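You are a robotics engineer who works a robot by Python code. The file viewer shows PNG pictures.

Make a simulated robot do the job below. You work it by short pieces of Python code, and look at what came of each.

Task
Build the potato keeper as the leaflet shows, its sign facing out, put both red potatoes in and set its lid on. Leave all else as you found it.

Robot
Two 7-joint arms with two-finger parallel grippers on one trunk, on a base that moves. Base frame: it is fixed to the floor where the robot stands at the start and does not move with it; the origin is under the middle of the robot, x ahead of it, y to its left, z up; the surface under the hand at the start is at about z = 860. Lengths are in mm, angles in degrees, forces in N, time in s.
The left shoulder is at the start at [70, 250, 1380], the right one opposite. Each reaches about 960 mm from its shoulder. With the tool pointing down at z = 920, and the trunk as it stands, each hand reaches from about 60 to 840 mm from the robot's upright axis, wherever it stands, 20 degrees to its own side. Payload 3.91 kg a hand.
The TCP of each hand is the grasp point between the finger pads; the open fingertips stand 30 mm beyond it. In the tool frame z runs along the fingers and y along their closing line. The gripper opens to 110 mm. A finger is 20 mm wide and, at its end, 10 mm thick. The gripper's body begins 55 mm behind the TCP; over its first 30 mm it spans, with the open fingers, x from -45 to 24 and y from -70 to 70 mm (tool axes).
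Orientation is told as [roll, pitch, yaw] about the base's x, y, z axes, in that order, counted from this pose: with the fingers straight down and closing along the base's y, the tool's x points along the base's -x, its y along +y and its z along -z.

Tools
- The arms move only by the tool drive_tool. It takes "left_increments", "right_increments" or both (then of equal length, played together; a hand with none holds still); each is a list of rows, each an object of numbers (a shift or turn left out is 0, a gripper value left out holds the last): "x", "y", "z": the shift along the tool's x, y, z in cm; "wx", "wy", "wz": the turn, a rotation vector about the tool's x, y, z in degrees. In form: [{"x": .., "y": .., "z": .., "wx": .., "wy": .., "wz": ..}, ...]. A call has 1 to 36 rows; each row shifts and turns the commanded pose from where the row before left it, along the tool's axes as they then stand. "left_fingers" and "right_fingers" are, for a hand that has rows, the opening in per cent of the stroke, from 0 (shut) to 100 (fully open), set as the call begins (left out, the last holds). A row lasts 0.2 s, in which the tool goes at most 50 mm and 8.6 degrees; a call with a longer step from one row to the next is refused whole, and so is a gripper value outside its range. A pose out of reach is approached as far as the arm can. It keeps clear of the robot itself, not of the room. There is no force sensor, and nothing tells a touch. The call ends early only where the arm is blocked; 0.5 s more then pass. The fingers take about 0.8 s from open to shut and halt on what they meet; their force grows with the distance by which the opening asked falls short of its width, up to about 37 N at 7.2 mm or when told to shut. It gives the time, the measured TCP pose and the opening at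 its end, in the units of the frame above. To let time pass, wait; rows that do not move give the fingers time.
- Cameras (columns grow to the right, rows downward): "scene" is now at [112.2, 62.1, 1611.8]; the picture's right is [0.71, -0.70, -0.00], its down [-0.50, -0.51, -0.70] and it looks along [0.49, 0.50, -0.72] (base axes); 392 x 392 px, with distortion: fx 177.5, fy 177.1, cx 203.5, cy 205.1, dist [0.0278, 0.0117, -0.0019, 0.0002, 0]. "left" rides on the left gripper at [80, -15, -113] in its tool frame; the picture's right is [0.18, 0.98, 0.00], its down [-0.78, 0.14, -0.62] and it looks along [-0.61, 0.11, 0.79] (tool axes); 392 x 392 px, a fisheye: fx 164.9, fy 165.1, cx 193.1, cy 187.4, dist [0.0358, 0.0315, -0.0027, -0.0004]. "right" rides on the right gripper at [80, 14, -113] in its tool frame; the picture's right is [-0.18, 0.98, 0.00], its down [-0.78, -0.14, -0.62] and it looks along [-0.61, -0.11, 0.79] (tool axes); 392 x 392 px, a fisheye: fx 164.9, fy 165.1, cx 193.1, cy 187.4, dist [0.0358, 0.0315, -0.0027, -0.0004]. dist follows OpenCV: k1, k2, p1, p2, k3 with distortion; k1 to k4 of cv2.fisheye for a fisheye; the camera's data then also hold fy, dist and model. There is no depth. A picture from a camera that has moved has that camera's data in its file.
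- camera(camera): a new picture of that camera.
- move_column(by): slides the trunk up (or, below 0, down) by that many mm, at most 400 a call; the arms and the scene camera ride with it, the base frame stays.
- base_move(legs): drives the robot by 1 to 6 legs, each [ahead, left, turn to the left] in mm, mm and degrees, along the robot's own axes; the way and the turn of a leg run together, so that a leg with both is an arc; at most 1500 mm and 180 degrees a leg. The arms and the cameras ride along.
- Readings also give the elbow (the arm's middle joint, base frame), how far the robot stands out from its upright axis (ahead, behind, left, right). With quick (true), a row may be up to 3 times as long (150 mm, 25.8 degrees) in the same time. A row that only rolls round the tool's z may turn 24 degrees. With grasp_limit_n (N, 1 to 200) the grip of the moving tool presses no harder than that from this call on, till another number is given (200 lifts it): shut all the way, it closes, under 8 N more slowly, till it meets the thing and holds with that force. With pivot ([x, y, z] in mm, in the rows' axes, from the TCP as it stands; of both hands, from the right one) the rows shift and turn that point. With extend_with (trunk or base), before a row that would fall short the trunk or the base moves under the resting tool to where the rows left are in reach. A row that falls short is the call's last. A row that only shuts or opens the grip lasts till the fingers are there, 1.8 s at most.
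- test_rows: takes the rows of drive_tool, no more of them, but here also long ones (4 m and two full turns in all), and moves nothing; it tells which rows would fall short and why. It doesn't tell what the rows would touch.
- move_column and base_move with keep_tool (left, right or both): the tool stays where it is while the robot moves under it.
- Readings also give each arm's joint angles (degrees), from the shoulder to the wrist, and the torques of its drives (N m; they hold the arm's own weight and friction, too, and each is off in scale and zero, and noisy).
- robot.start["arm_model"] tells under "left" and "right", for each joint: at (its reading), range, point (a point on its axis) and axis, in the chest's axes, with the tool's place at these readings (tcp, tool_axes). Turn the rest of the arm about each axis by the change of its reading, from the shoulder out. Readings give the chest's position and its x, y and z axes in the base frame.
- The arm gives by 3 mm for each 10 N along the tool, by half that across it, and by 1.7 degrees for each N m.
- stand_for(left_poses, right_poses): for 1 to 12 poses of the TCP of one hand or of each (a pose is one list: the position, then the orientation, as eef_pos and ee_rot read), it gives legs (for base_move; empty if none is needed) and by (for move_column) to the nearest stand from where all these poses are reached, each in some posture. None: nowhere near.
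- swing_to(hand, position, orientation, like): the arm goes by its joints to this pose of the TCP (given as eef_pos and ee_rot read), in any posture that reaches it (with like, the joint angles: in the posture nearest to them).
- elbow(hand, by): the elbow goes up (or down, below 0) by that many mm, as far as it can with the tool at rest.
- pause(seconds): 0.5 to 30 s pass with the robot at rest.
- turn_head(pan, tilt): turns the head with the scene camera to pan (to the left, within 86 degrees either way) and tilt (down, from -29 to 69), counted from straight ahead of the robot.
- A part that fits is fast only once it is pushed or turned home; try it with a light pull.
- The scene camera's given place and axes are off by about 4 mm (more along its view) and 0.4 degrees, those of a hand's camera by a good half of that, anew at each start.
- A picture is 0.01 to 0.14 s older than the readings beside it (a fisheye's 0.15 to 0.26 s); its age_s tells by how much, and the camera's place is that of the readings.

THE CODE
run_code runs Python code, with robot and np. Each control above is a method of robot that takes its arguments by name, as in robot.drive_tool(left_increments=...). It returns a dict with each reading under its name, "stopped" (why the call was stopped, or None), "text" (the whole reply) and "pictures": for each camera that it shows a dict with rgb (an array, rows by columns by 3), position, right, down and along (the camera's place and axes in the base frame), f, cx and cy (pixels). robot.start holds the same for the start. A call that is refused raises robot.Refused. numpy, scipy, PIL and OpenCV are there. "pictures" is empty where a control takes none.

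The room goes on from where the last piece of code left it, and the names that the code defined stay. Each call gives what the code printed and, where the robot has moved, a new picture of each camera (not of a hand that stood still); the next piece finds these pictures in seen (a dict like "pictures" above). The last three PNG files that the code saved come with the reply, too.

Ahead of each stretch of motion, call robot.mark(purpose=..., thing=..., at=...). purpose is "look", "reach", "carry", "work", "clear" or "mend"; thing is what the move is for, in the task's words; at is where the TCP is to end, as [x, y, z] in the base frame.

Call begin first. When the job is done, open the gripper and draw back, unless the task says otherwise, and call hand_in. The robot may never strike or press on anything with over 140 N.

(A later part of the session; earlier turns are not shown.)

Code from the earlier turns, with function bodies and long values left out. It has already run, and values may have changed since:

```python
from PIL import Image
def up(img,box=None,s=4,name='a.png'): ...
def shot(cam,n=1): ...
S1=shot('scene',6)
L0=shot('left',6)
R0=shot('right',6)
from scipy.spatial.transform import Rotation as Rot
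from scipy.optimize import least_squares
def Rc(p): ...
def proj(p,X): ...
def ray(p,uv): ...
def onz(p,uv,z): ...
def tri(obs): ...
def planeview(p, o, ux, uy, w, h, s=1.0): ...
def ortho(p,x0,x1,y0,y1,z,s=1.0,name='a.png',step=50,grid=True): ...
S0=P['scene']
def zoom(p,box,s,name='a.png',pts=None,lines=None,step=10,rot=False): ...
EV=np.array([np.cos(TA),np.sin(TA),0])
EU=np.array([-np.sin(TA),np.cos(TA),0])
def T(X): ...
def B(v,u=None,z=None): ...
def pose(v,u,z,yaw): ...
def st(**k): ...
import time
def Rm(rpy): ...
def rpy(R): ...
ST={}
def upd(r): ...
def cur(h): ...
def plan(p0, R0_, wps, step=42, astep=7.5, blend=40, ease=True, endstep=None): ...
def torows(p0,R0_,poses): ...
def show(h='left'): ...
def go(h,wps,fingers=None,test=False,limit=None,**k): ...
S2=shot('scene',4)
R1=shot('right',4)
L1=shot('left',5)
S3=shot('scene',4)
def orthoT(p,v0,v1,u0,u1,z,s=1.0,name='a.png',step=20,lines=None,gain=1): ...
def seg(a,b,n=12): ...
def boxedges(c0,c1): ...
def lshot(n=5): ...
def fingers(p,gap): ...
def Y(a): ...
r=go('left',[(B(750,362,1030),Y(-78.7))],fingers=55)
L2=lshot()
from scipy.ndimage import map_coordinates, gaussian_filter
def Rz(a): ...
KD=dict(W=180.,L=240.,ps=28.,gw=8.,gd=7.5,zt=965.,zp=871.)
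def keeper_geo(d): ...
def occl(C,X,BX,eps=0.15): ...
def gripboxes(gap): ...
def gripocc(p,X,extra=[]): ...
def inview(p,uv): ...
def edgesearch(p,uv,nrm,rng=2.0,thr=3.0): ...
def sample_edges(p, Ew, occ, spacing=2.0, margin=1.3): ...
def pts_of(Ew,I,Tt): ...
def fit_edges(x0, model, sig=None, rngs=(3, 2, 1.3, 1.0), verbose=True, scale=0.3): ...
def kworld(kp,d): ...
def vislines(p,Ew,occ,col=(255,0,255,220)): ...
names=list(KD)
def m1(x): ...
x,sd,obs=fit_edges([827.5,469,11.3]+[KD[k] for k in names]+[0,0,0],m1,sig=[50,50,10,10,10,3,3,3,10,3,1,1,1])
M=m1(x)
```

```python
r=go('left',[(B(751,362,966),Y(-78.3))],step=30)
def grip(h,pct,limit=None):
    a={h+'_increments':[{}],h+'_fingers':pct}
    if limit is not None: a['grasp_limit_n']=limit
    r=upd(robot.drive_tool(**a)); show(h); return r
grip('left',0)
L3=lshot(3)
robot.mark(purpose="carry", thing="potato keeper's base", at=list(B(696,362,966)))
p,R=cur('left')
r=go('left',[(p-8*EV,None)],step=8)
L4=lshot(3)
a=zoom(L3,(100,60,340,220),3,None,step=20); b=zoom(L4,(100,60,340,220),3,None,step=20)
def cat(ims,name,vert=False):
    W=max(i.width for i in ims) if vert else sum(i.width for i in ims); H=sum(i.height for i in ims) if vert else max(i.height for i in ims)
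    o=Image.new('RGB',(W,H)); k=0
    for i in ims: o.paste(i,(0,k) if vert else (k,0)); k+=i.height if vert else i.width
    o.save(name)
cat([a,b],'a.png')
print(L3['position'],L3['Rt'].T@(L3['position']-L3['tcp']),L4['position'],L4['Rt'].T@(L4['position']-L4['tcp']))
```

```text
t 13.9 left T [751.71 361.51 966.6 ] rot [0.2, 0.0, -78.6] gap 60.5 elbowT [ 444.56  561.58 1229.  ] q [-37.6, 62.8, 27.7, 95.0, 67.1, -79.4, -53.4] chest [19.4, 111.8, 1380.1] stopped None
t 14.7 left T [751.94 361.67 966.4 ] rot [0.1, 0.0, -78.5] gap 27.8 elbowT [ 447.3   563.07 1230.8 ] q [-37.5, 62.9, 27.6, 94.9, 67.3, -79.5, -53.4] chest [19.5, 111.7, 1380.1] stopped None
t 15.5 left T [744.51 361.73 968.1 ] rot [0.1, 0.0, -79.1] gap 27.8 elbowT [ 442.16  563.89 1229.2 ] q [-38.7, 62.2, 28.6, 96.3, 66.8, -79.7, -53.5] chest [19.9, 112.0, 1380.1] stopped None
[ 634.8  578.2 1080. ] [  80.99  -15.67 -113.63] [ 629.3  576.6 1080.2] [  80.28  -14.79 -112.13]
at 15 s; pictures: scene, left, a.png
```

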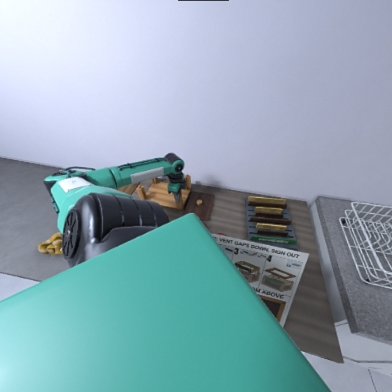

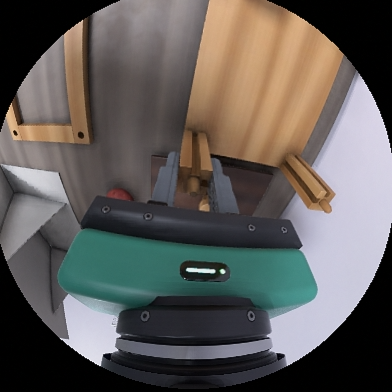

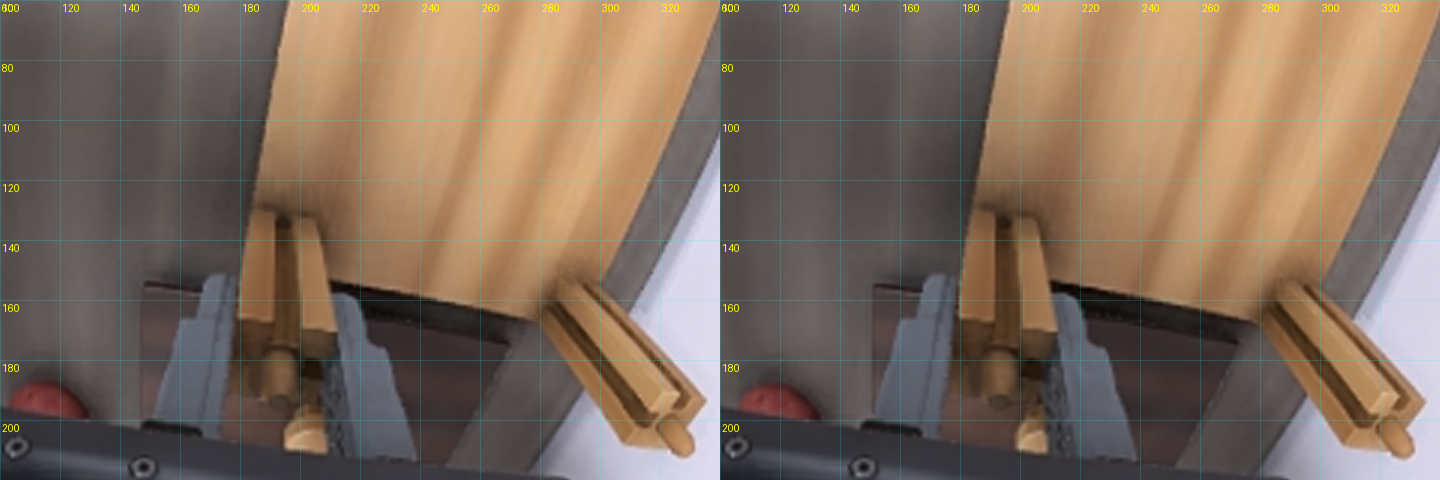

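```python
def rel(h,d,fingers=None,limit=None,step=30,**k):
    p,R=cur(h); return go(h,[(p+np.array(d,float),None)],fingers=fingers,limit=limit,step=step,**k)
rel('left',-47*EV,step=16)
robot.mark(purpose="clear", thing="potato keeper's base", at=list(B(697,362,1030)))
grip('left',45)
L5=lshot()
rel('left',[0,0,64],step=35)
L6=lshot()
def mk(pics,d):
    def m(x):
        Ew,oc=kworld(x[:3],d)
        return [(p,Ew,lambda X,p=p:oc(p['position'],X)|gripocc(p,X)) for p in pics]
    return m
KD=dict(W=180.,L=240.,ps=28.,gw=8.,gd=6.5,zt=966.,zp=874.)
for p in (L5,L6):
    x,sd,_=fit_edges([772,468.3,11.3],mk([p],KD),rngs=(5,3,2,1.3,1)); print(x,sd)
zoom(L6,(165,0,392,200),5.5,'a.png',lines=vislines(*mk([L6],KD)(x)[0]),step=0)
```

```text
t 16.8 left T [697.48 360.62 966.  ] rot [0.0, 0.1, -79.1] gap 27.8 elbowT [ 402.21  577.79 1225.3 ] q [-45.2, 57.2, 33.9, 104.7, 63.8, -81.1, -51.0] chest [19.8, 111.8, 1380.1] stopped None
t 17.5 left T [696.39 359.72 966.7 ] rot [-0.2, 0.1, -78.8] gap 49.4 elbowT [ 402.72  578.81 1223.7 ] q [-45.1, 57.2, 33.8, 104.8, 63.7, -81.3, -50.4] chest [19.2, 111.7, 1380.1] stopped None
t 18.3 left T [ 697.46  362.56 1030.3 ] rot [-0.1, 0.1, -78.8] gap 49.4 elbowT [ 398.72  586.34 1234.1 ] q [-47.9, 57.4, 44.1, 109.4, 67.1, -89.3, -50.2] chest [19.1, 111.7, 1380.1] stopped None
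n [393] mad [0.24]
[773.59 465.26  10.86] [0.08 0.06 0.05]
n [298] mad [0.21]
[775.03 467.09  10.71] [0.09 0.08 0.05]
at 18 s; pictures: scene, left, a.png
```

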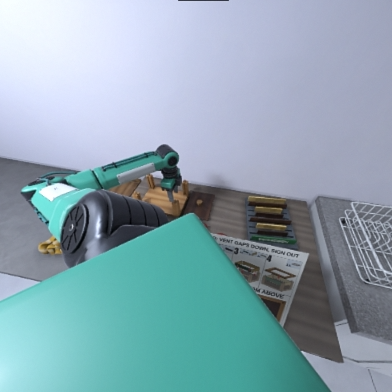

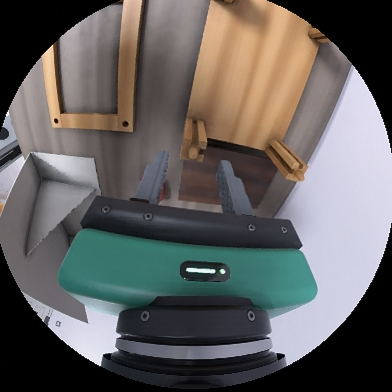

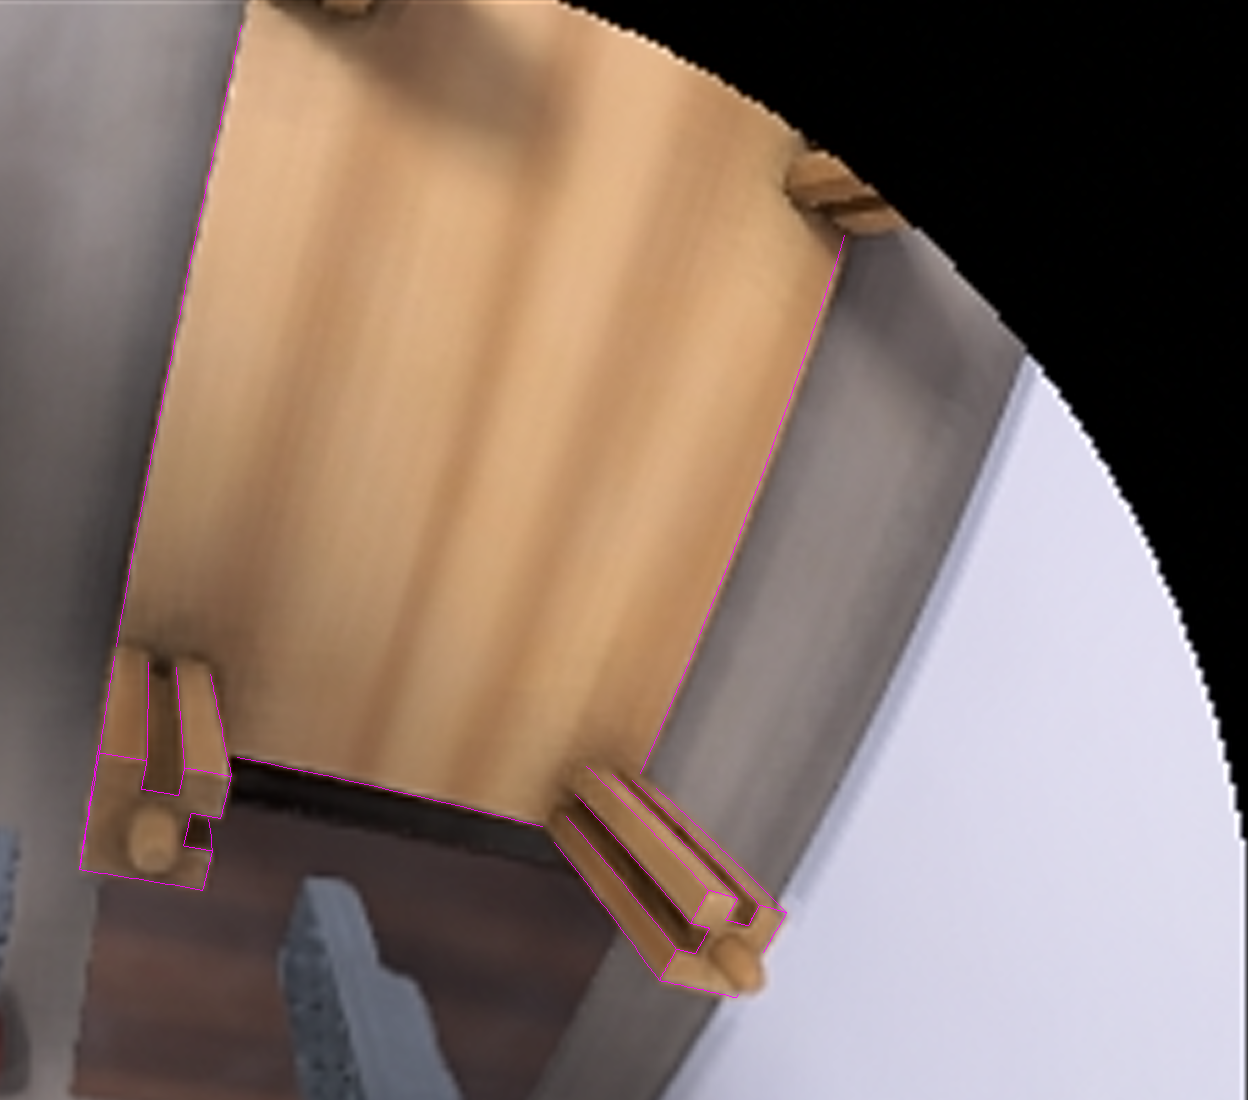

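```python
robot.mark(purpose="reach", thing="long dark board", at=list(B(746,-112,920)))
def segdist(p1,q1,p2,q2):
    a=seg(p1,q1,60);b=seg(p2,q2,60); return np.linalg.norm(a[:,None]-b[None],axis=-1).min()
LEAF=(B(466,285,1130),B(466,-145,1130))
def clearance():
    ax=np.array(ST['chest axes']); sh=np.array(ST['chest position'])+np.array([65.8,246.8,1.1])@ax
    p,R=cur('left'); w=p-190*R[:,2]; e=np.array(ST['left_elbow'])
    print('leaflet top to upper arm axis %.0f, forearm axis %.0f'%(segdist(sh,e,*LEAF),segdist(e,w,*LEAF)),'shoulder',T(sh))
r=go('left',[(B(730,60,1030),Y(-74))],fingers=22); clearance()
L7=lshot()
zoom(L7,(0,0,392,260),3.4,'a.png',step=20)
```

```text
t 21.4 left T [ 728.82   59.14 1029.2 ] rot [0.5, 0.5, -73.9] gap 24.0 elbowT [ 568.69  395.33 1176.6 ] q [24.4, 55.4, -25.3, 100.9, 59.2, -98.7, -17.7] chest [18.7, 111.6, 1380.7] stopped None
leaflet top to upper arm axis 123, forearm axis 149 shoulder [ 259.25  237.14 1381.58]
at 21 s; pictures: scene, left, a.png
```

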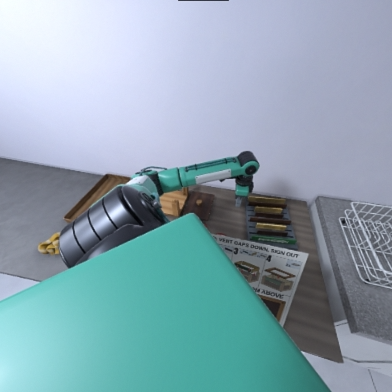

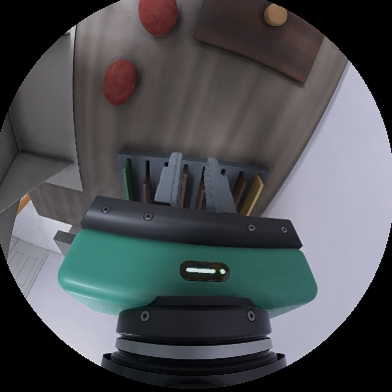

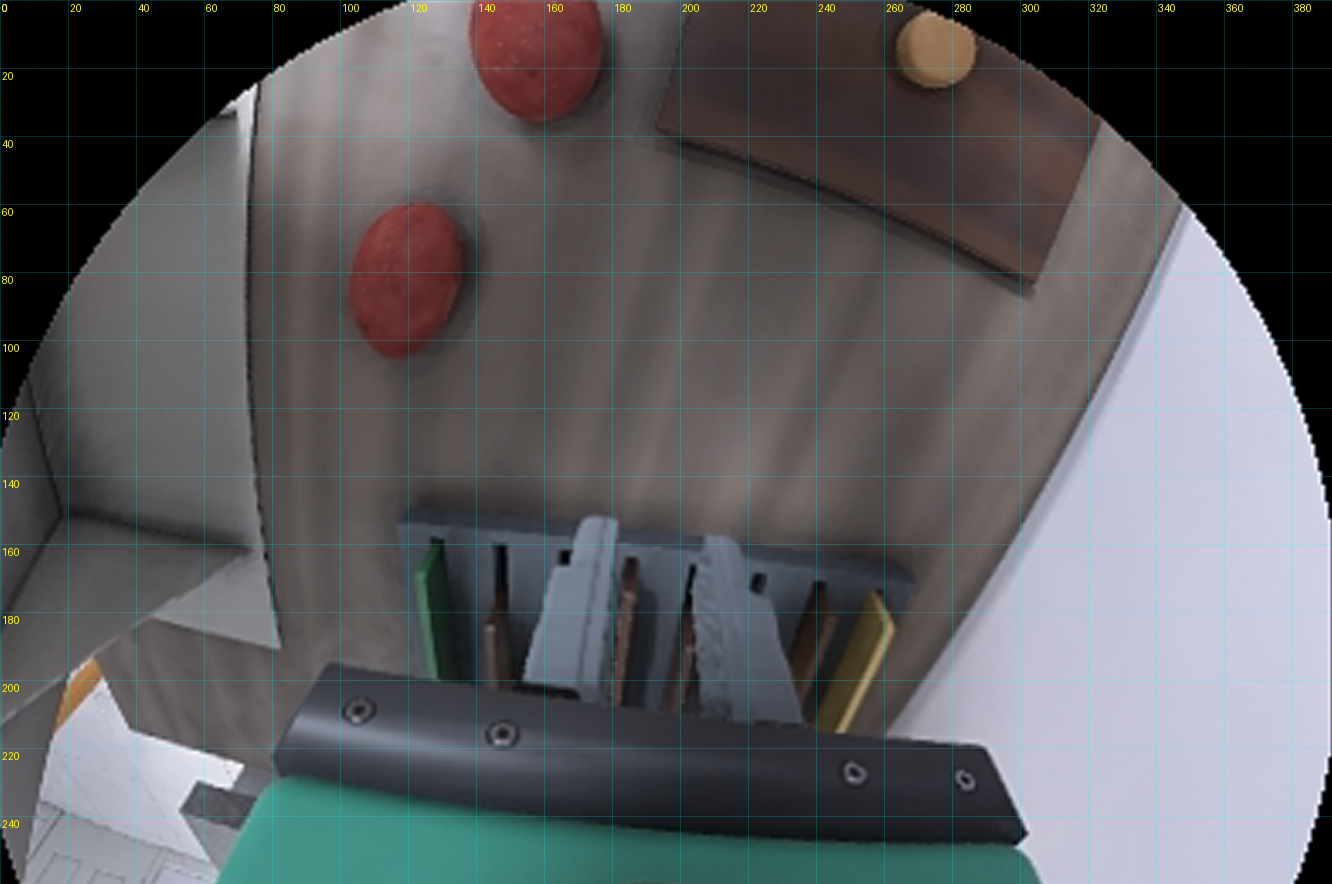

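```python
print(T(tri([(S2,(253.6,222.7)),(S3,(308.5,253))])[0]))
print('plate corners',T(onz(R0,[(103,124)],862)),T(onz(L0,[(93.8,123)],862)),T(onz(R1,[(300.5,95)],862)),T(onz(R1,[(264,28)],862)))
for p,uv,u in((S2,(253.6,222.7),-155),(S3,(308.5,253),-155),(S1,(126.2,216.3),273),(S0,(201.8,217),273)):
    d=ray(p,uv)[0]; t=(u-p['position']@EU)/(d@EU); print(T(p['position']+t*d))
AM=robot.start['arm_model']['left']
def fk(q,chest=None,ax=None):
    chest=np.array(ST['chest position']) if chest is None else chest; ax=np.array(ST['chest axes']) if ax is None else ax
    R=np.eye(3);t=np.zeros(3);pts=[];axs=[]
    for i in range(7):
        a=np.array(AM['axis'][i]);a=a/np.linalg.norm(a);c=np.array(AM['point'][i])
        pts.append(R@c+t);axs.append(R@a)
        Ri=Rot.from_rotvec(a*np.radians(q[i]-AM['at'][i])).as_matrix(); t=R@(c-Ri@c)+t; R=R@Ri
    tcp=R@np.array(AM['tcp'])+t; Rt=R@np.array(AM['tool_axes']).T
    return chest+tcp@ax,ax.T@Rt,chest+np.array(pts)@ax,np.array(axs)@ax
def simik(q,poses):
    q=np.array(q,float);out=[]
    for p,R in poses:
        for it in range(8):
            t,Rt,pts,axs=fk(q); e=np.r_[(p-t)/1000,Rot.from_matrix(R@Rt.T).as_rotvec()]
            J=np.r_[np.cross(axs,(t-pts)/1000).T,axs.T]; dq=J.T@np.linalg.solve(J@J.T+1e-5*np.eye(6),e); q+=np.degrees(dq)*(0.5 if it<3 else 1)
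        t,Rt,pts,axs=fk(q); out.append((q.copy(),pts,np.linalg.norm(p-t)))
    return out
q6=[-47.9,57.4,44.1,109.4,67.1,-89.3,-50.2]
o=simik(q6,plan(B(697,362,1030),Y(-78.8),[(B(730,60,1030),Y(-74))],step=10)); print(o[-1][0],T(o[-1][1][3]),'true',ST['left_joint angles'])
for tgt in (B(746,-112,920),B(640,-125,920),B(886,-95,920)):
    o=simik(ST['left_joint angles'],plan(*cur('left'),[(tgt+[0,0,110],Y(-72)),(tgt,None)],step=10)); q,pts,e=o[-1]
    print(q,T(pts[3]),e,segdist(pts[1],pts[3],*LEAF),segdist(pts[3],pts[5],*LEAF))
S4=shot('scene',3); zoom(S4,(40,130,320,300),4.5,'a.png',step=0,lines=[proj(S4,seg(*LEAF))])
```

```text
[ 462.29 -145.19 1129.73]
plate corners [[ 500.9  -154.05  862.  ]] [[500.54 264.1  862.  ]] [[ 498.77 -153.27  862.  ]] [[ 307.63 -150.58  862.  ]]
[ 485.79 -155.   1098.01]
[ 474.6  -155.   1108.53]
[ 462.73  273.   1129.99]
[ 455.84  273.   1134.09]
[ 23.72  53.98 -23.1   99.54  58.44 -99.61 -19.64] [ 563.4   387.01 1168.44] true [24.4, 55.4, -25.3, 100.9, 59.2, -98.7, -17.7]
[ 40.03  30.62 -38.87  68.92  45.14 -90.07 -20.47] [ 564.36  210.75 1123.53] 4.121147867408581e-13 58.70184619783437 98.58666709890532
[ 33.09  30.22 -41.15  85.83  42.88 -94.56  -7.01] [ 539.01  231.27 1095.07] 2.729816047846405e-13 27.912405871311517 80.97856349190761
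[ 58.26  23.12 -38.83  25.78  45.29 -78.25 -45.23] [ 594.25  115.45 1199.  ] 2.1691928285568092e-13 121.97708344603768 145.64734482969246
at 21 s; pictures: a.png
```

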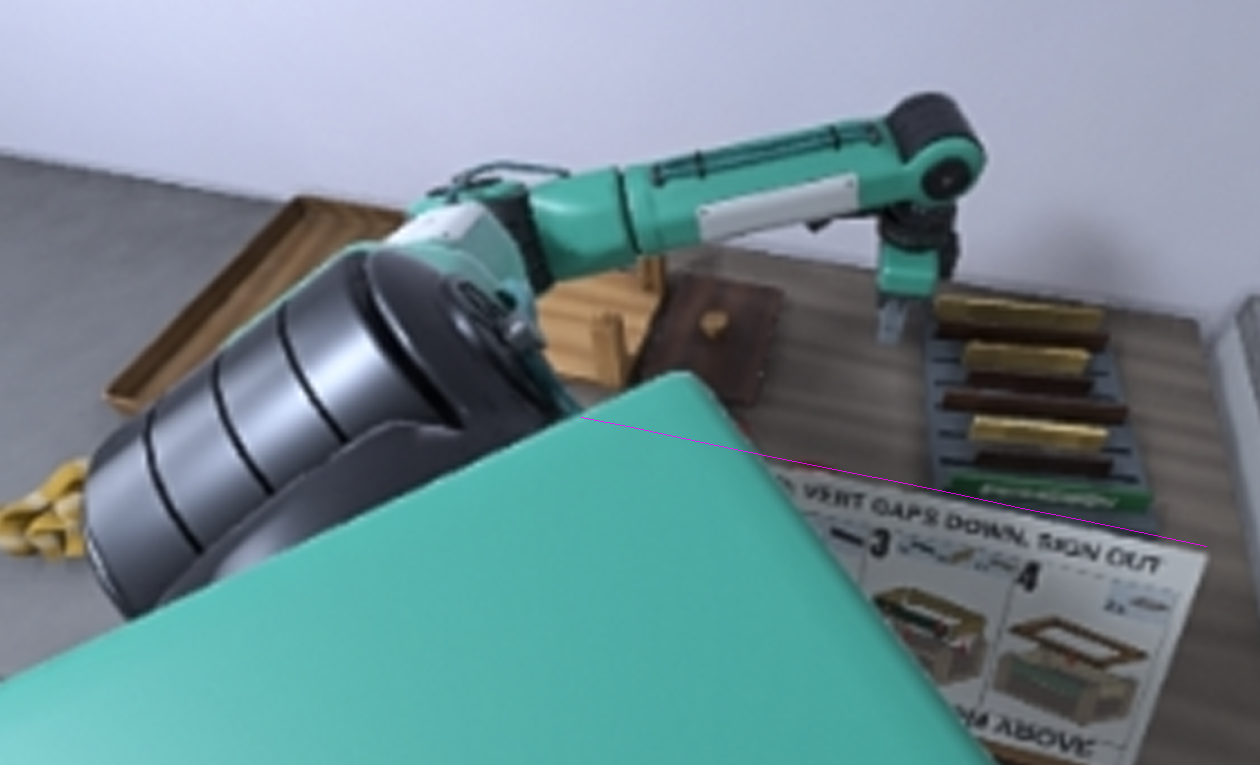

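```python
def raise_elbow(q,dz):
    q=np.array(q,float); t0,R0_,pts,_=fk(q); z0=pts[3][2]
    for it in range(400):
        t,Rt,pts,axs=fk(q)
        if abs(pts[3][2]-z0-dz)<1.5: break
        J=np.r_[np.cross(axs,(t-pts)/1000).T,axs.T]; n=np.linalg.svd(J)[2][-1]
        g=np.cross(axs[:3],pts[3]-pts[:3])[:,2]@n[:3]
        q=q+n*np.sign(g)*np.sign(z0+dz-pts[3][2])*0.4
        q=simik(q,[(t0,R0_)])[0][0]
    return q
RNG=np.array(AM['range'])
def simtour(q,wps):
    for name,p,R in wps:
        t,Rt,_,_=fk(q); o=simik(q,plan(t,Rt,[(p,R)],step=25,astep=5)); q,pts,e=o[-1]
        cl=min(min(segdist(a[1][1],a[1][3],*LEAF),segdist(a[1][3],a[1][5],*LEAF)) for a in o)
        mg=min(np.minimum(a[0]-RNG[:,0],RNG[:,1]-a[0]).min() for a in o)
        print('  %-8s'%name,np.round(q),np.round(T(pts[3])),'clear %.0f margin %.0f err %.1f'%(cl,mg,e))
    return q
tour=[('b4up',B(746,-112,1030),Y(-72)),('b4',B(746,-112,920),Y(-72)),('b4up',B(746,-112,1030),Y(-72)),('near',B(699,467,1030),Y(-79)),('neardn',B(699,467,925),Y(-79)),('near',B(699,467,1030),Y(-79)),
 ('b1up',B(640,-125,1030),Y(-72)),('b1',B(640,-125,920),Y(-72)),('b1up',B(640,-125,1030),Y(-72)),('left',B(775,573,1030),Y(11)),('leftdn',B(775,573,925),Y(11)),('left',B(775,573,1030),Y(11)),
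 ('b8up',B(886,-95,1030),Y(-72)),('b8',B(886,-95,920),Y(-72)),('b8up',B(886,-95,1030),Y(-72)),('far',B(851,467,1030),Y(-79)),('frameup',B(430,460,1000),Y(-79)),('frame',B(430,460,892),Y(-79))]
for dz in (110,160):
    print(dz); simtour(raise_elbow(ST['left_joint angles'],dz),tour)
```

```text
110
  b4up     [ 61.  44. -67.  79.  69. -88.  -8.] [ 634.  241. 1241.] clear 163 margin 27 err 0.0
  b4       [ 54.  39. -69.  69.  66. -77. -12.] [ 616.  223. 1199.] clear 130 margin 28 err 0.0
  b4up     [ 61.  44. -67.  79.  69. -88.  -8.] [ 634.  241. 1241.] clear 134 margin 27 err 0.0
  near     [ 39. 112. -87. 101. 104. -43. -63.] [ 462.  566. 1487.] clear 164 margin 27 err 0.0
  neardn   [ 37. 101. -95.  92. 103. -33. -62.] [ 511.  546. 1425.] clear 281 margin 36 err 0.0
  near     [ 39. 112. -87. 101. 104. -43. -63.] [ 461.  567. 1486.] clear 283 margin 35 err 0.0
  b1up     [ 57.  43. -67.  95.  67. -91.   8.] [ 627.  245. 1223.] clear 149 margin 24 err 0.0
  b1       [ 50.  40. -71.  86.  61. -80.   4.] [ 607.  237. 1182.] clear 115 margin 25 err 0.0
  b1up     [ 57.  43. -67.  95.  67. -91.   8.] [ 627.  245. 1223.] clear 119 margin 24 err 0.0
  left     [ 38. 106. -89.  75. 123. -49.  -0.] [ 490.  556. 1456.] clear 150 margin 24 err 0.0
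  leftdn   [ 37.  95. -99.  65. 132. -40.  -7.] [ 531.  531. 1391.] clear 282 margin 32 err 0.0
  left     [ 38. 106. -89.  75. 123. -49.  -0.] [ 489.  557. 1455.] clear 286 margin 33 err 0.0
  b8up     [ 68.  36. -67.  45.  71. -84. -33.] [ 637.  176. 1265.] clear 178 margin 30 err 0.0
  b8       [ 63.  27. -68.  26.  71. -73. -42.] [ 610.  124. 1225.] clear 145 margin 24 err 0.0
  b8up     [ 68.  36. -67.  45.  71. -84. -33.] [ 637.  176. 1265.] clear 149 margin 27 err 0.0
  far      [ 38.  95. -73.  70. 108. -60. -76.] [ 533.  529. 1400.] clear 179 margin 31 err 0.0
  frameup  [  43.  126. -121.  134.   44.  -24.  -16.] [ 380.  587. 1534.] clear 186 margin 10 err 0.0
  frame    [  68.  113. -147.  122.   29.  -26.   -3.] [ 414.  604. 1423.] clear 179 margin -0 err 0.0
160
  b4up     [ 75.  46. -91.  79.  82. -77.  -5.] [ 653.  236. 1308.] clear 209 margin 38 err 0.0
  b4       [ 67.  41. -93.  69.  80. -67.  -8.] [ 639.  211. 1258.] clear 175 margin 39 err 0.0
  b4up     [ 75.  46. -91.  79.  82. -77.  -5.] [ 653.  236. 1308.] clear 179 margin 38 err 0.0
  near     [  67.  113. -103.  101.   94.  -55.  -61.] [ 426.  598. 1434.] clear 210 margin 34 err 0.0
  neardn   [  65.  102. -117.   92.   96.  -39.  -60.] [ 487.  566. 1402.] clear 280 margin 30 err 0.0
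  near     [  67.  113. -103.  101.   93.  -55.  -61.] [ 426.  598. 1433.] clear 282 margin 31 err 0.0
  b1up     [ 74.  46. -91.  95.  78. -78.  12.] [ 651.  237. 1300.] clear 196 margin 28 err 0.0
  b1       [ 66.  41. -95.  86.  72. -68.   9.] [ 637.  218. 1251.] clear 171 margin 38 err 0.0
  b1up     [ 74.  46. -91.  95.  78. -78.  12.] [ 651.  237. 1300.] clear 174 margin 37 err 0.0
  left     [  68.  107. -105.   75.  109.  -57.    5.] [ 461.  582. 1416.] clear 198 margin 33 err 0.0
  leftdn   [  68.   96. -124.   65.  125.  -42.   -4.] [ 519.  542. 1381.] clear 281 margin 23 err 0.0
  left     [  68.  107. -106.   75.  108.  -57.    5.] [ 460.  582. 1415.] clear 285 margin 25 err 0.0
  b8up     [ 77.  37. -91.  45.  89. -76. -32.] [ 648.  175. 1308.] clear 209 margin 39 err 0.0
  b8       [ 68.  27. -90.  26.  91. -68. -41.] [ 618.  121. 1247.] clear 163 margin 24 err 0.0
  b8up     [ 77.  37. -91.  45.  89. -76. -32.] [ 648.  175. 1308.] clear 170 margin 27 err 0.0
  far      [ 67.  95. -97.  70. 104. -63. -75.] [ 527.  535. 1386.] clear 210 margin 39 err 0.0
  frameup  [  60.  133. -128.  134.   56.  -35.  -35.] [ 303.  617. 1501.] clear 186 margin 10 err 0.0
  frame    [  81.  124. -151.  122.   42.  -34.  -25.] [ 338.  630. 1398.] clear 179 margin -4 err 0.0
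at 21 s; pictures: none, as the robot has not moved
```

```python
r=upd(robot.elbow(hand='left',by=150)); show(); clearance()
simtour(ST['left_joint angles'],tour[:3])
r=go('left',[(B(746,-112,1020),Y(-71.7))]); clearance()
L8=lshot()
zoom(L8,(60,40,340,230),4.6,'a.png',step=20)
```

```text
t 23.3 left T [ 728.21   59.16 1028.  ] rot [0.4, 0.3, -73.8] gap 24.0 elbowT [ 622.78  400.64 1317.4 ] q [64.7, 69.6, -83.0, 100.7, 77.5, -75.4, -8.7] chest [19.7, 111.6, 1383.4] stopped None
leaflet top to upper arm axis 220, forearm axis 246 shoulder [ 260.22  236.96 1384.28]
  b4up     [ 70.  46. -82.  79.  77. -81.  -6.] [ 648.  239. 1285.] clear 195 margin 34 err 0.0
  b4       [ 62.  40. -85.  69.  75. -71.  -9.] [ 632.  217. 1238.] clear 161 margin 36 err 0.0
  b4up     [ 70.  46. -82.  79.  77. -81.  -6.] [ 648.  239. 1285.] clear 166 margin 34 err 0.0
t 24.9 left T [ 746.44 -112.44 1023.  ] rot [-0.2, 0.1, -71.5] gap 24.0 elbowT [ 651.85  244.   1281.  ] q [70.5, 45.8, -83.5, 79.6, 78.1, -80.0, -4.6] chest [18.6, 110.0, 1377.0] stopped None
leaflet top to upper arm axis 191, forearm axis 239 shoulder [ 258.83  235.6  1377.96]
at 25 s; pictures: scene, left, a.png
```

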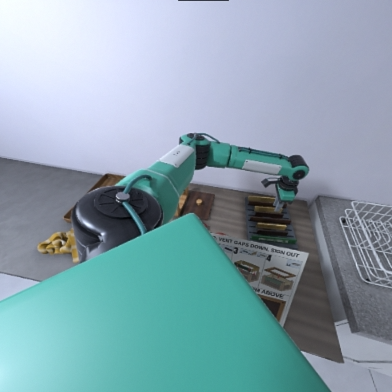

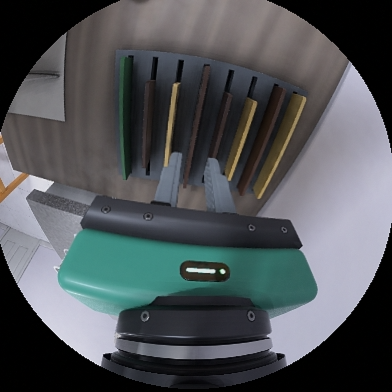

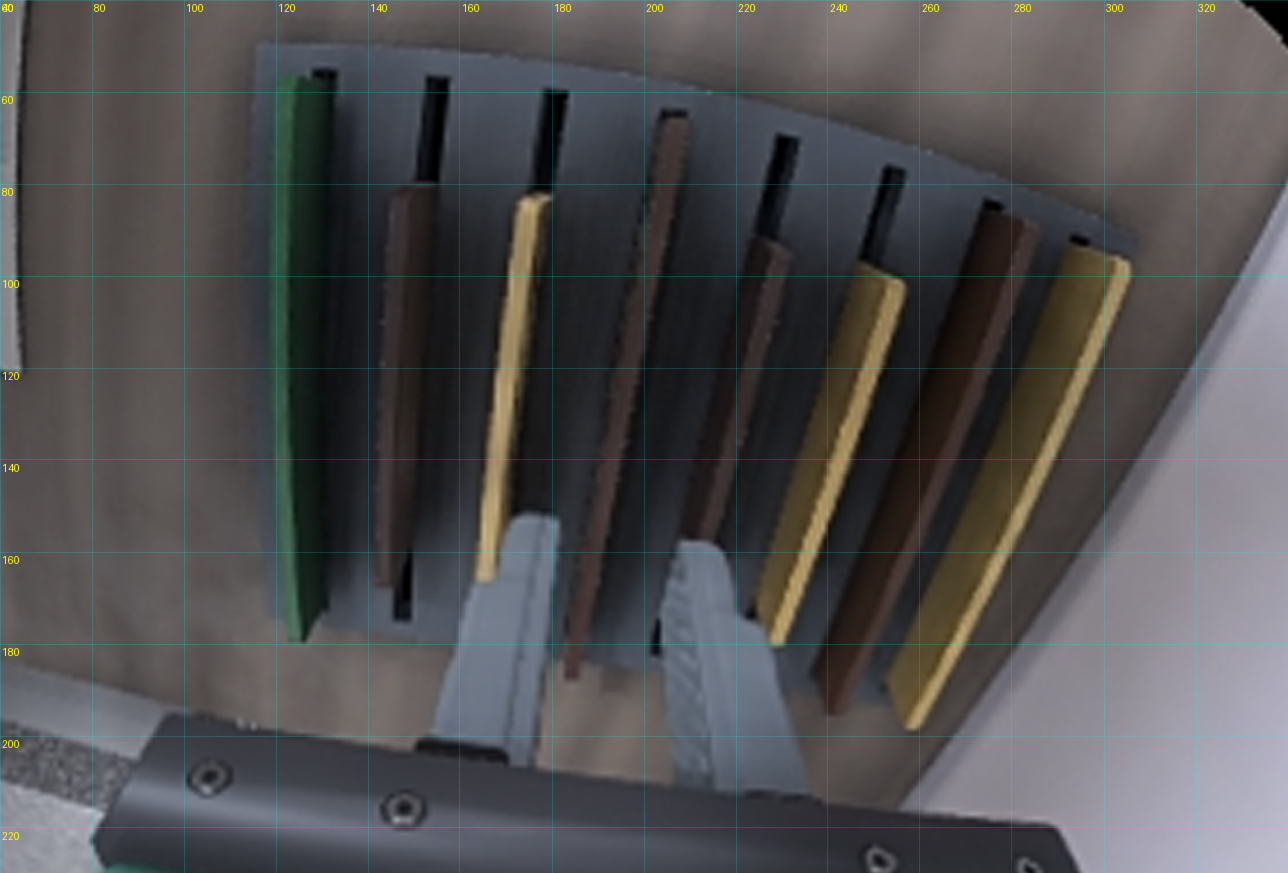

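```python
LONG=[1,0,0,1,0,0,1,1]
def prep(p):
    if 'f32' not in p: p['f32']=[gaussian_filter(p['rgb'][...,c].astype(float),0.5) for c in range(3)]
    return p
def pert(p,d):
    q=dict(prep(p)); dR=Rot.from_rotvec(np.radians(d[3:6])).as_matrix()
    q['position']=p['position']+d[:3]
    for k in('right','down','along'): q[k]=dR@p[k]
    q['tcp']=q['position']+dR@(p['tcp']-p['position']); q['Rt']=dR@p['Rt']
    return q
def rect(x0,x1,y0,y1,z,tag):
    c=[np.array(a,float) for a in((x0,y0,z),(x1,y0,z),(x1,y1,z),(x0,y1,z))]; return [(c[i],c[(i+1)%4],tag) for i in range(4)]
def rack_geo(g,present=range(8)):
    pitch,RW,RL,zr,sl,sw,Ll,Ls,th,zb=g[:10]; dy=g[10:18]; dx=g[18:26]
    E=rect(-RW/2,RW/2,-RL/2,RL/2,zr,'rack'); BX=[([-RW/2,-RL/2,860],[RW/2,RL/2,zr])]
    for i in range(8):
        x=(i-3.5)*pitch; l=(Ll if LONG[i] else Ls)/2
        if i not in present: E+=rect(x-sw/2,x+sw/2,-sl/2,sl/2,zr,'slot'); continue
        for s in(-1,1):
            E.append((np.array([x-sw/2,s*sl/2,zr]),np.array([x+sw/2,s*sl/2,zr]),'slot'))
            if not LONG[i]:
                for t in(-1,1): E.append((np.array([x+t*sw/2,s*sl/2,zr]),np.array([x+t*sw/2,s*(Ls/2+4),zr]),'slot'))
        x+=dx[i]; E+=rect(x-th/2,x+th/2,dy[i]-l,dy[i]+l,zb,'b%d'%i); BX.append(([x-th/2,dy[i]-l,zr-1],[x+th/2,dy[i]+l,zb]))
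        for s in(-1,1):
            for t in(-1,1): E.append((np.array([x+t*th/2,dy[i]+s*l,zr+4]),np.array([x+t*th/2,dy[i]+s*l,zb-2]),'bv'))
    return E,BX
def toworld(kp,geo):
    E,BX=geo; R=Rz(kp[2]); o=B(kp[0],kp[1],0)
    return [(R@a+o,R@b+o,t) for a,b,t in E],(lambda C,X:occl((C-o)@R,(X-o)@R,BX))
for n,o in dict(b8=[(L8,(304,96.5)),(L7,(261.5,183.5))],b1=[(L8,(122,56.5)),(L7,(123.7,168))],s2=[(L8,(155.3,56.7)),(L7,(147.3,160.5))]).items():
    X,e=tri(o); print(n,T(X),e)
print(T(onz(L8,[(122,56.5),(124.5,179.3),(207,65.5),(184.3,187.5),(304,96.5),(258,198.5),(175,83),(165.5,166.3)],909)))
print(T(onz(L8,[(115.6,49.5),(307,92),(118,174),(155.3,56.7),(147.5,174.7)],878)))
```

```text
b8 [877.29   4.83 904.78] [[0.19, 0.09], [-0.15, -0.08]]
b1 [624.41 -29.71 901.45] [[1.63, 0.09], [-1.18, 0.15]]
s2 [661.65 -20.56 874.62] [[1.16, 0.15], [-0.88, 0.01]]
[[ 625.31  -30.04  909.  ]
 [ 652.63 -220.64  909.  ]
 [ 732.12  -15.33  909.  ]
 [ 758.8  -205.67  909.  ]
 [ 874.05    4.1   909.  ]
 [ 900.3  -188.25  909.  ]
 [ 700.76  -48.48  909.  ]
 [ 718.31 -173.6   909.  ]]
[[ 600.28  -21.08  878.  ]
 [ 896.32   18.24  878.  ]
 [ 628.87 -237.39  878.  ]
 [ 660.75  -20.88  878.  ]
 [ 688.3  -221.26  878.  ]]
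at 25 s; pictures: none, as the robot has not moved
```

```python
g0=np.r_[36,298,219,877,202,8,194.5,130,6,907,np.zeros(16)]
RP=[L8,L7,L1]
def mr(x):
    Ew,oc=toworld(x[:3],rack_geo(x[3:29])); out=[]
    for j,p in enumerate(RP):
        q=pert(p,x[29+6*j:35+6*j]); out.append((q,Ew,lambda X,q=q:oc(q['position'],X)|gripocc(q,X)))
    return out
t0=time.time()
xr,sd,_=fit_edges(np.r_[762.5,-109,19.1,g0,np.zeros(18)],mr,sig=[50,50,10,2,10,10,5,5,2,8,8,2,8]+[4]*8+[1]*8+([1.2]*3+[.25]*3)*3,rngs=(2.5,1.6,1.2,1.0))
print(time.time()-t0,xr[:3],'\n',xr[3:13],'\n',sd[3:13],'\n',xr[13:21],xr[21:29],'\n',xr[29:].reshape(-1,6))
M=mr(xr); zoom(L8,(105,40,315,210),6.5,'a.png',lines=vislines(*M[0]),step=0); zoom(L7,(105,140,280,225),7,'b.png',lines=vislines(*M[1]),step=0)
```

```text
n [577, 172, 88] mad [0.12, 0.12, 0.13]
9.119511365890503 [ 764.6  -111.34   18.49] 
 [ 36.23 301.3  221.03 876.56 204.92   7.72 196.58 134.07   5.82 908.36] 
 [0.31 2.56 1.92 2.32 1.8  0.13 1.72 1.32 0.08 2.12] 
 [0.32 0.84 2.77 2.4  2.48 2.27 0.2  0.57] [ 0.17 -0.03  0.05 -0.11 -0.12 -0.22 -0.36 -0.62] 
 [[ 0.63  0.84 -0.56 -0.37 -0.2  -0.47]
 [-0.4  -0.61  0.92 -0.38 -0.02 -0.03]
 [-0.13 -0.08 -0.13  0.    0.02  0.03]]
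at 25 s; pictures: a.png, b.png
```

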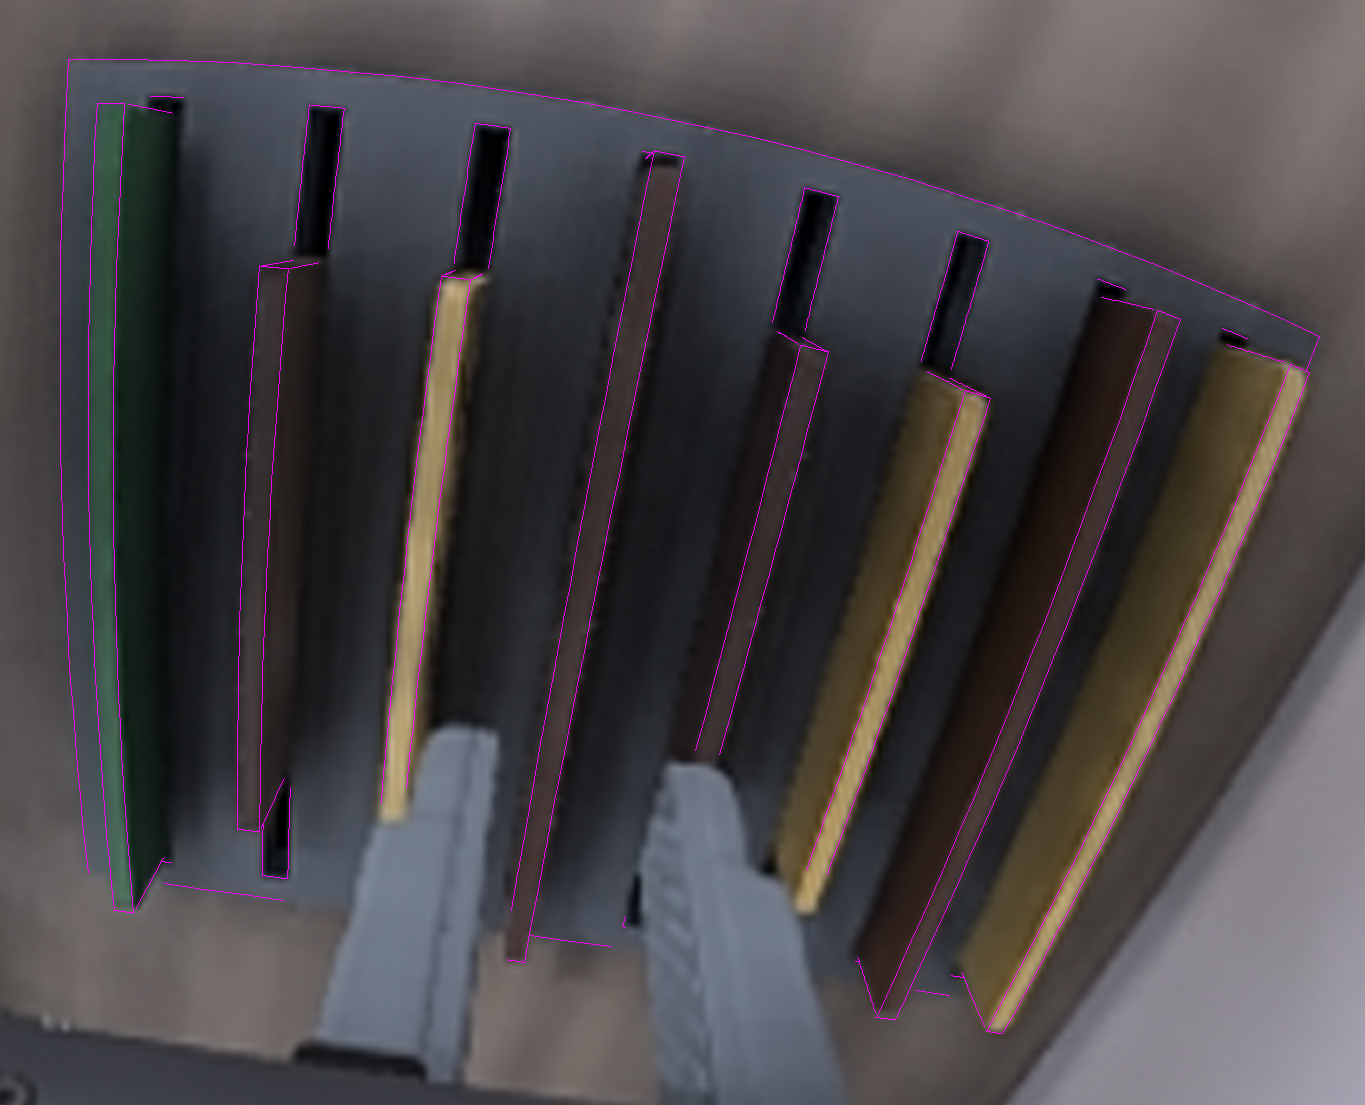

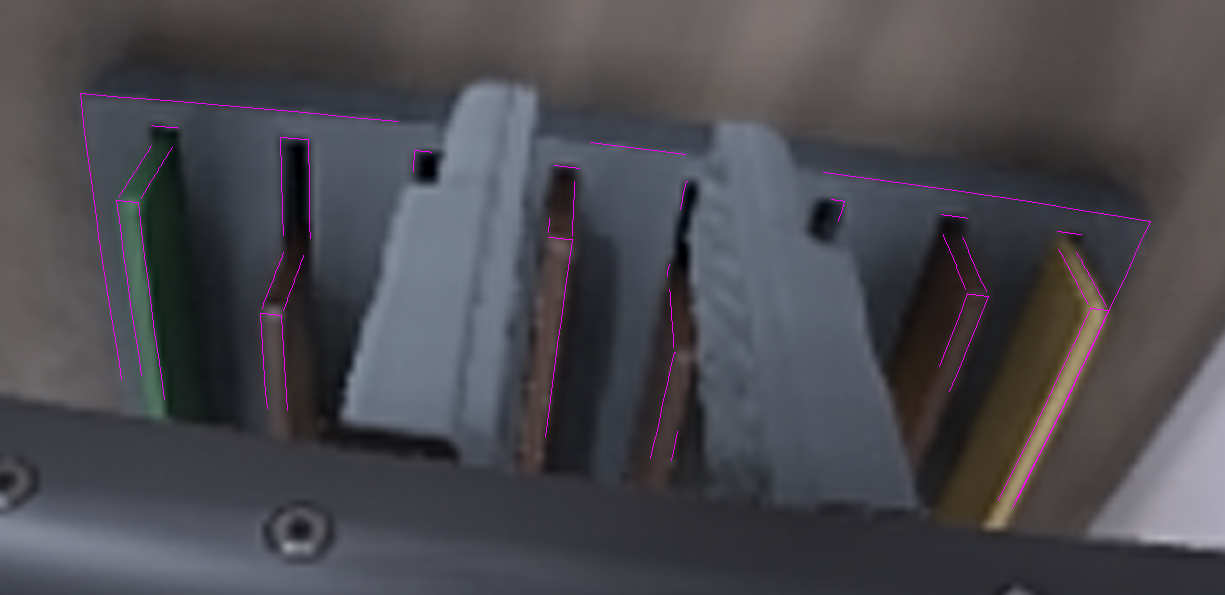

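```python
LS=[L0,L1,L2,L3,L4,L5,L6,L7,L8]
ts=np.array([p['Rt'].T@(p['position']-p['tcp']) for p in LS]); print(ts.mean(0),ts.std(0))
Rs=Rot.from_matrix([Rc(p)@p['Rt'] for p in LS]); CAM_R=Rs.mean().as_matrix(); print(CAM_R*100,np.degrees((Rs*Rs.mean().inv()).as_rotvec()).std(0))
CAM_T=ts.mean(0)
def fixtool(p):
    p['Rt']=Rc(p).T@CAM_R; p['tcp']=p['position']-p['Rt']@CAM_T; return p
# gripped post in the nominal tool frame
def m6(p0,geo_fn,extra=[]):
    def m(x):
        q=pert(p0,x[:6]); Ew,oc=geo_fn(x[6:]); return [(q,Ew,lambda X:oc(q['position'],X)|gripocc(q,X,extra))]
    return m
for p,kp in((L3,[826.35,468.3,11.6]),(L4,[819.5,468.3,11.3])):
    p=fixtool(dict(p))
    x,sd,_=fit_edges(np.zeros(6),m6(p,lambda y:kworld(kp,KD)),sig=[3]*3+[1]*3,rngs=(3,2,1.3,1))
    q=pert(p,x); c=B(kp[0],kp[1],950)+Rz(kp[2])@np.array([-76,-106,0]); print(x,sd,'post centre in tool',q['Rt'].T@(c-q['tcp']),'rot',rpy(q['Rt']))
def toolpic(p):
    q=dict(prep(p)); q['position']=CAM_T.copy(); q['right'],q['down'],q['along']=CAM_R; q['tcp']=np.zeros(3); q['Rt']=np.eye(3); return q
ims=[]
for p in (L8,L2):
    q=toolpic(p); ims.append(zoom(q,(135,140,255,215),10,None,lines=[proj(q,e) for e in fingers(q,p['gap'])],step=10))
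cat(ims,'a.png',True)
```

```text
[  81.04  -14.85 -113.3 ] [0.83 0.78 1.25]
[[ 17.92  98.38  -0.03]
 [-77.54  14.11 -61.55]
 [-60.55  11.05  78.81]] [0.08 0.06 0.08]
n [349] mad [0.2]
[ 0.12  2.01 -0.15 -0.49 -0.07 -0.34] [0.25 0.3  0.3  0.07 0.09 0.07] post centre in tool [-0.74 -0.21 17.1 ] rot [  0.03  -0.38 -78.76]
n [349] mad [0.19]
[-1.44  2.33 -0.26 -0.36 -0.01  0.34] [0.26 0.31 0.31 0.07 0.09 0.07] post centre in tool [-0.64 -0.21 17.05] rot [ -0.04  -0.29 -78.82]
at 25 s; pictures: a.png
```

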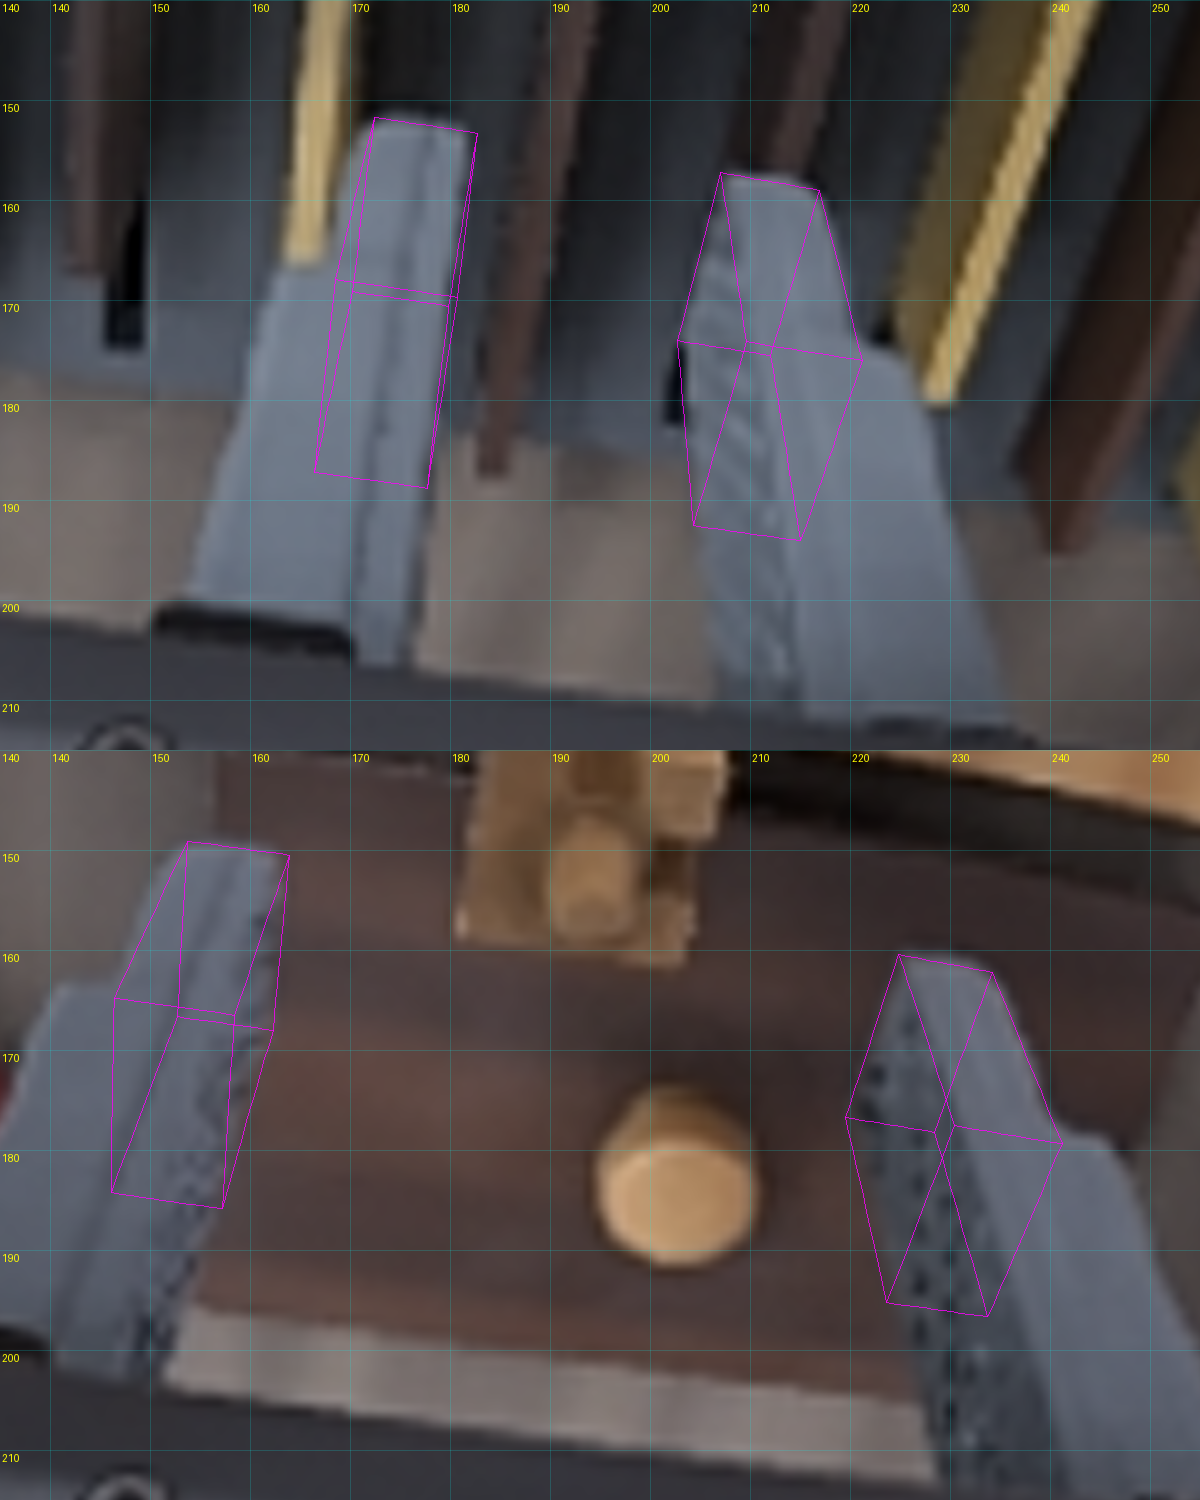

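```python
CAM_R0,CAM_T0=CAM_R.copy(),CAM_T.copy()
# correct the mount pitch: tool axes turned about tool y, TCP stays at the same place in the camera frame
dC=(Rm([0,-0.35,0]).T@Rm([0,0,0])); CAM_R=CAM_R0@dC; CAM_T=dC.T@CAM_T0
def campose(p):
    # picture with its pose put right by the mount correction
    q=dict(prep(p)); Rt=Rc(p).T@CAM_R0; tcp=p['position']-Rt@CAM_T0
    q['Rt']=Rt;q['tcp']=tcp;q['position']=tcp+Rt@CAM_T; q['right'],q['down'],q['along']=CAM_R@Rt.T
    return q
RG=np.r_[36,300,220,877,204,7.8,195,134,5.9,908.5,np.zeros(16)]; RKP=[764.3,-110.5,18.8]
def locate(p,geo_fn,extra=[],rngs=(3,2,1.3,1),sig=[2.5]*3+[.3,.3,.5],y0=[],ysig=[]):
    p=campose(p); m=m6(p,geo_fn,extra)
    x,sd,_=fit_edges(np.r_[np.zeros(6),y0],m,sig=list(sig)+list(ysig),rngs=rngs); M=m(x)[0]
    print('pert',x[:6],'sd',sd[:6],'tool',T(M[0]['tcp']),rpy(M[0]['Rt'])); return M,x[6:]
def move_to(q,wps,fingers=None,limit=None,**k):
    # rows from the pose that the picture tells
    rows=torows(q['tcp'],q['Rt'],plan(q['tcp'],q['Rt'],wps,**k))
    t=robot.test_rows(left_increments=rows)['text']
    if 'every row is in reach' not in t: print(t); return None
    a=dict(left_increments=rows)
    if fingers is not None: a['left_fingers']=fingers
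    if limit is not None: a['grasp_limit_n']=limit
    r=upd(robot.drive_tool(**a)); show(); return r
def slot(i,z,dy=0): return B(RKP[0],RKP[1],z)+Rz(RKP[2])@np.array([(i-3.5)*36,dy,0])
PRESENT=list(range(8))
M,_=locate(L8,lambda y:toworld(RKP,rack_geo(RG,PRESENT)))
zoom(L8,(105,40,315,210),6.5,'a.png',lines=vislines(*M),step=0)
print(T(slot(3,914)))
```

```text
n [575] mad [0.13]
pert [ 0.03  0.25 -0.92 -0.05 -0.17 -0.15] sd [0.3  0.39 0.14 0.08 0.07 0.03] tool [ 745.57 -111.33 1020.74] [ -0.12  -0.06 -71.51]
[ 746.45 -112.85  914.  ]
at 25 s; pictures: a.png
```

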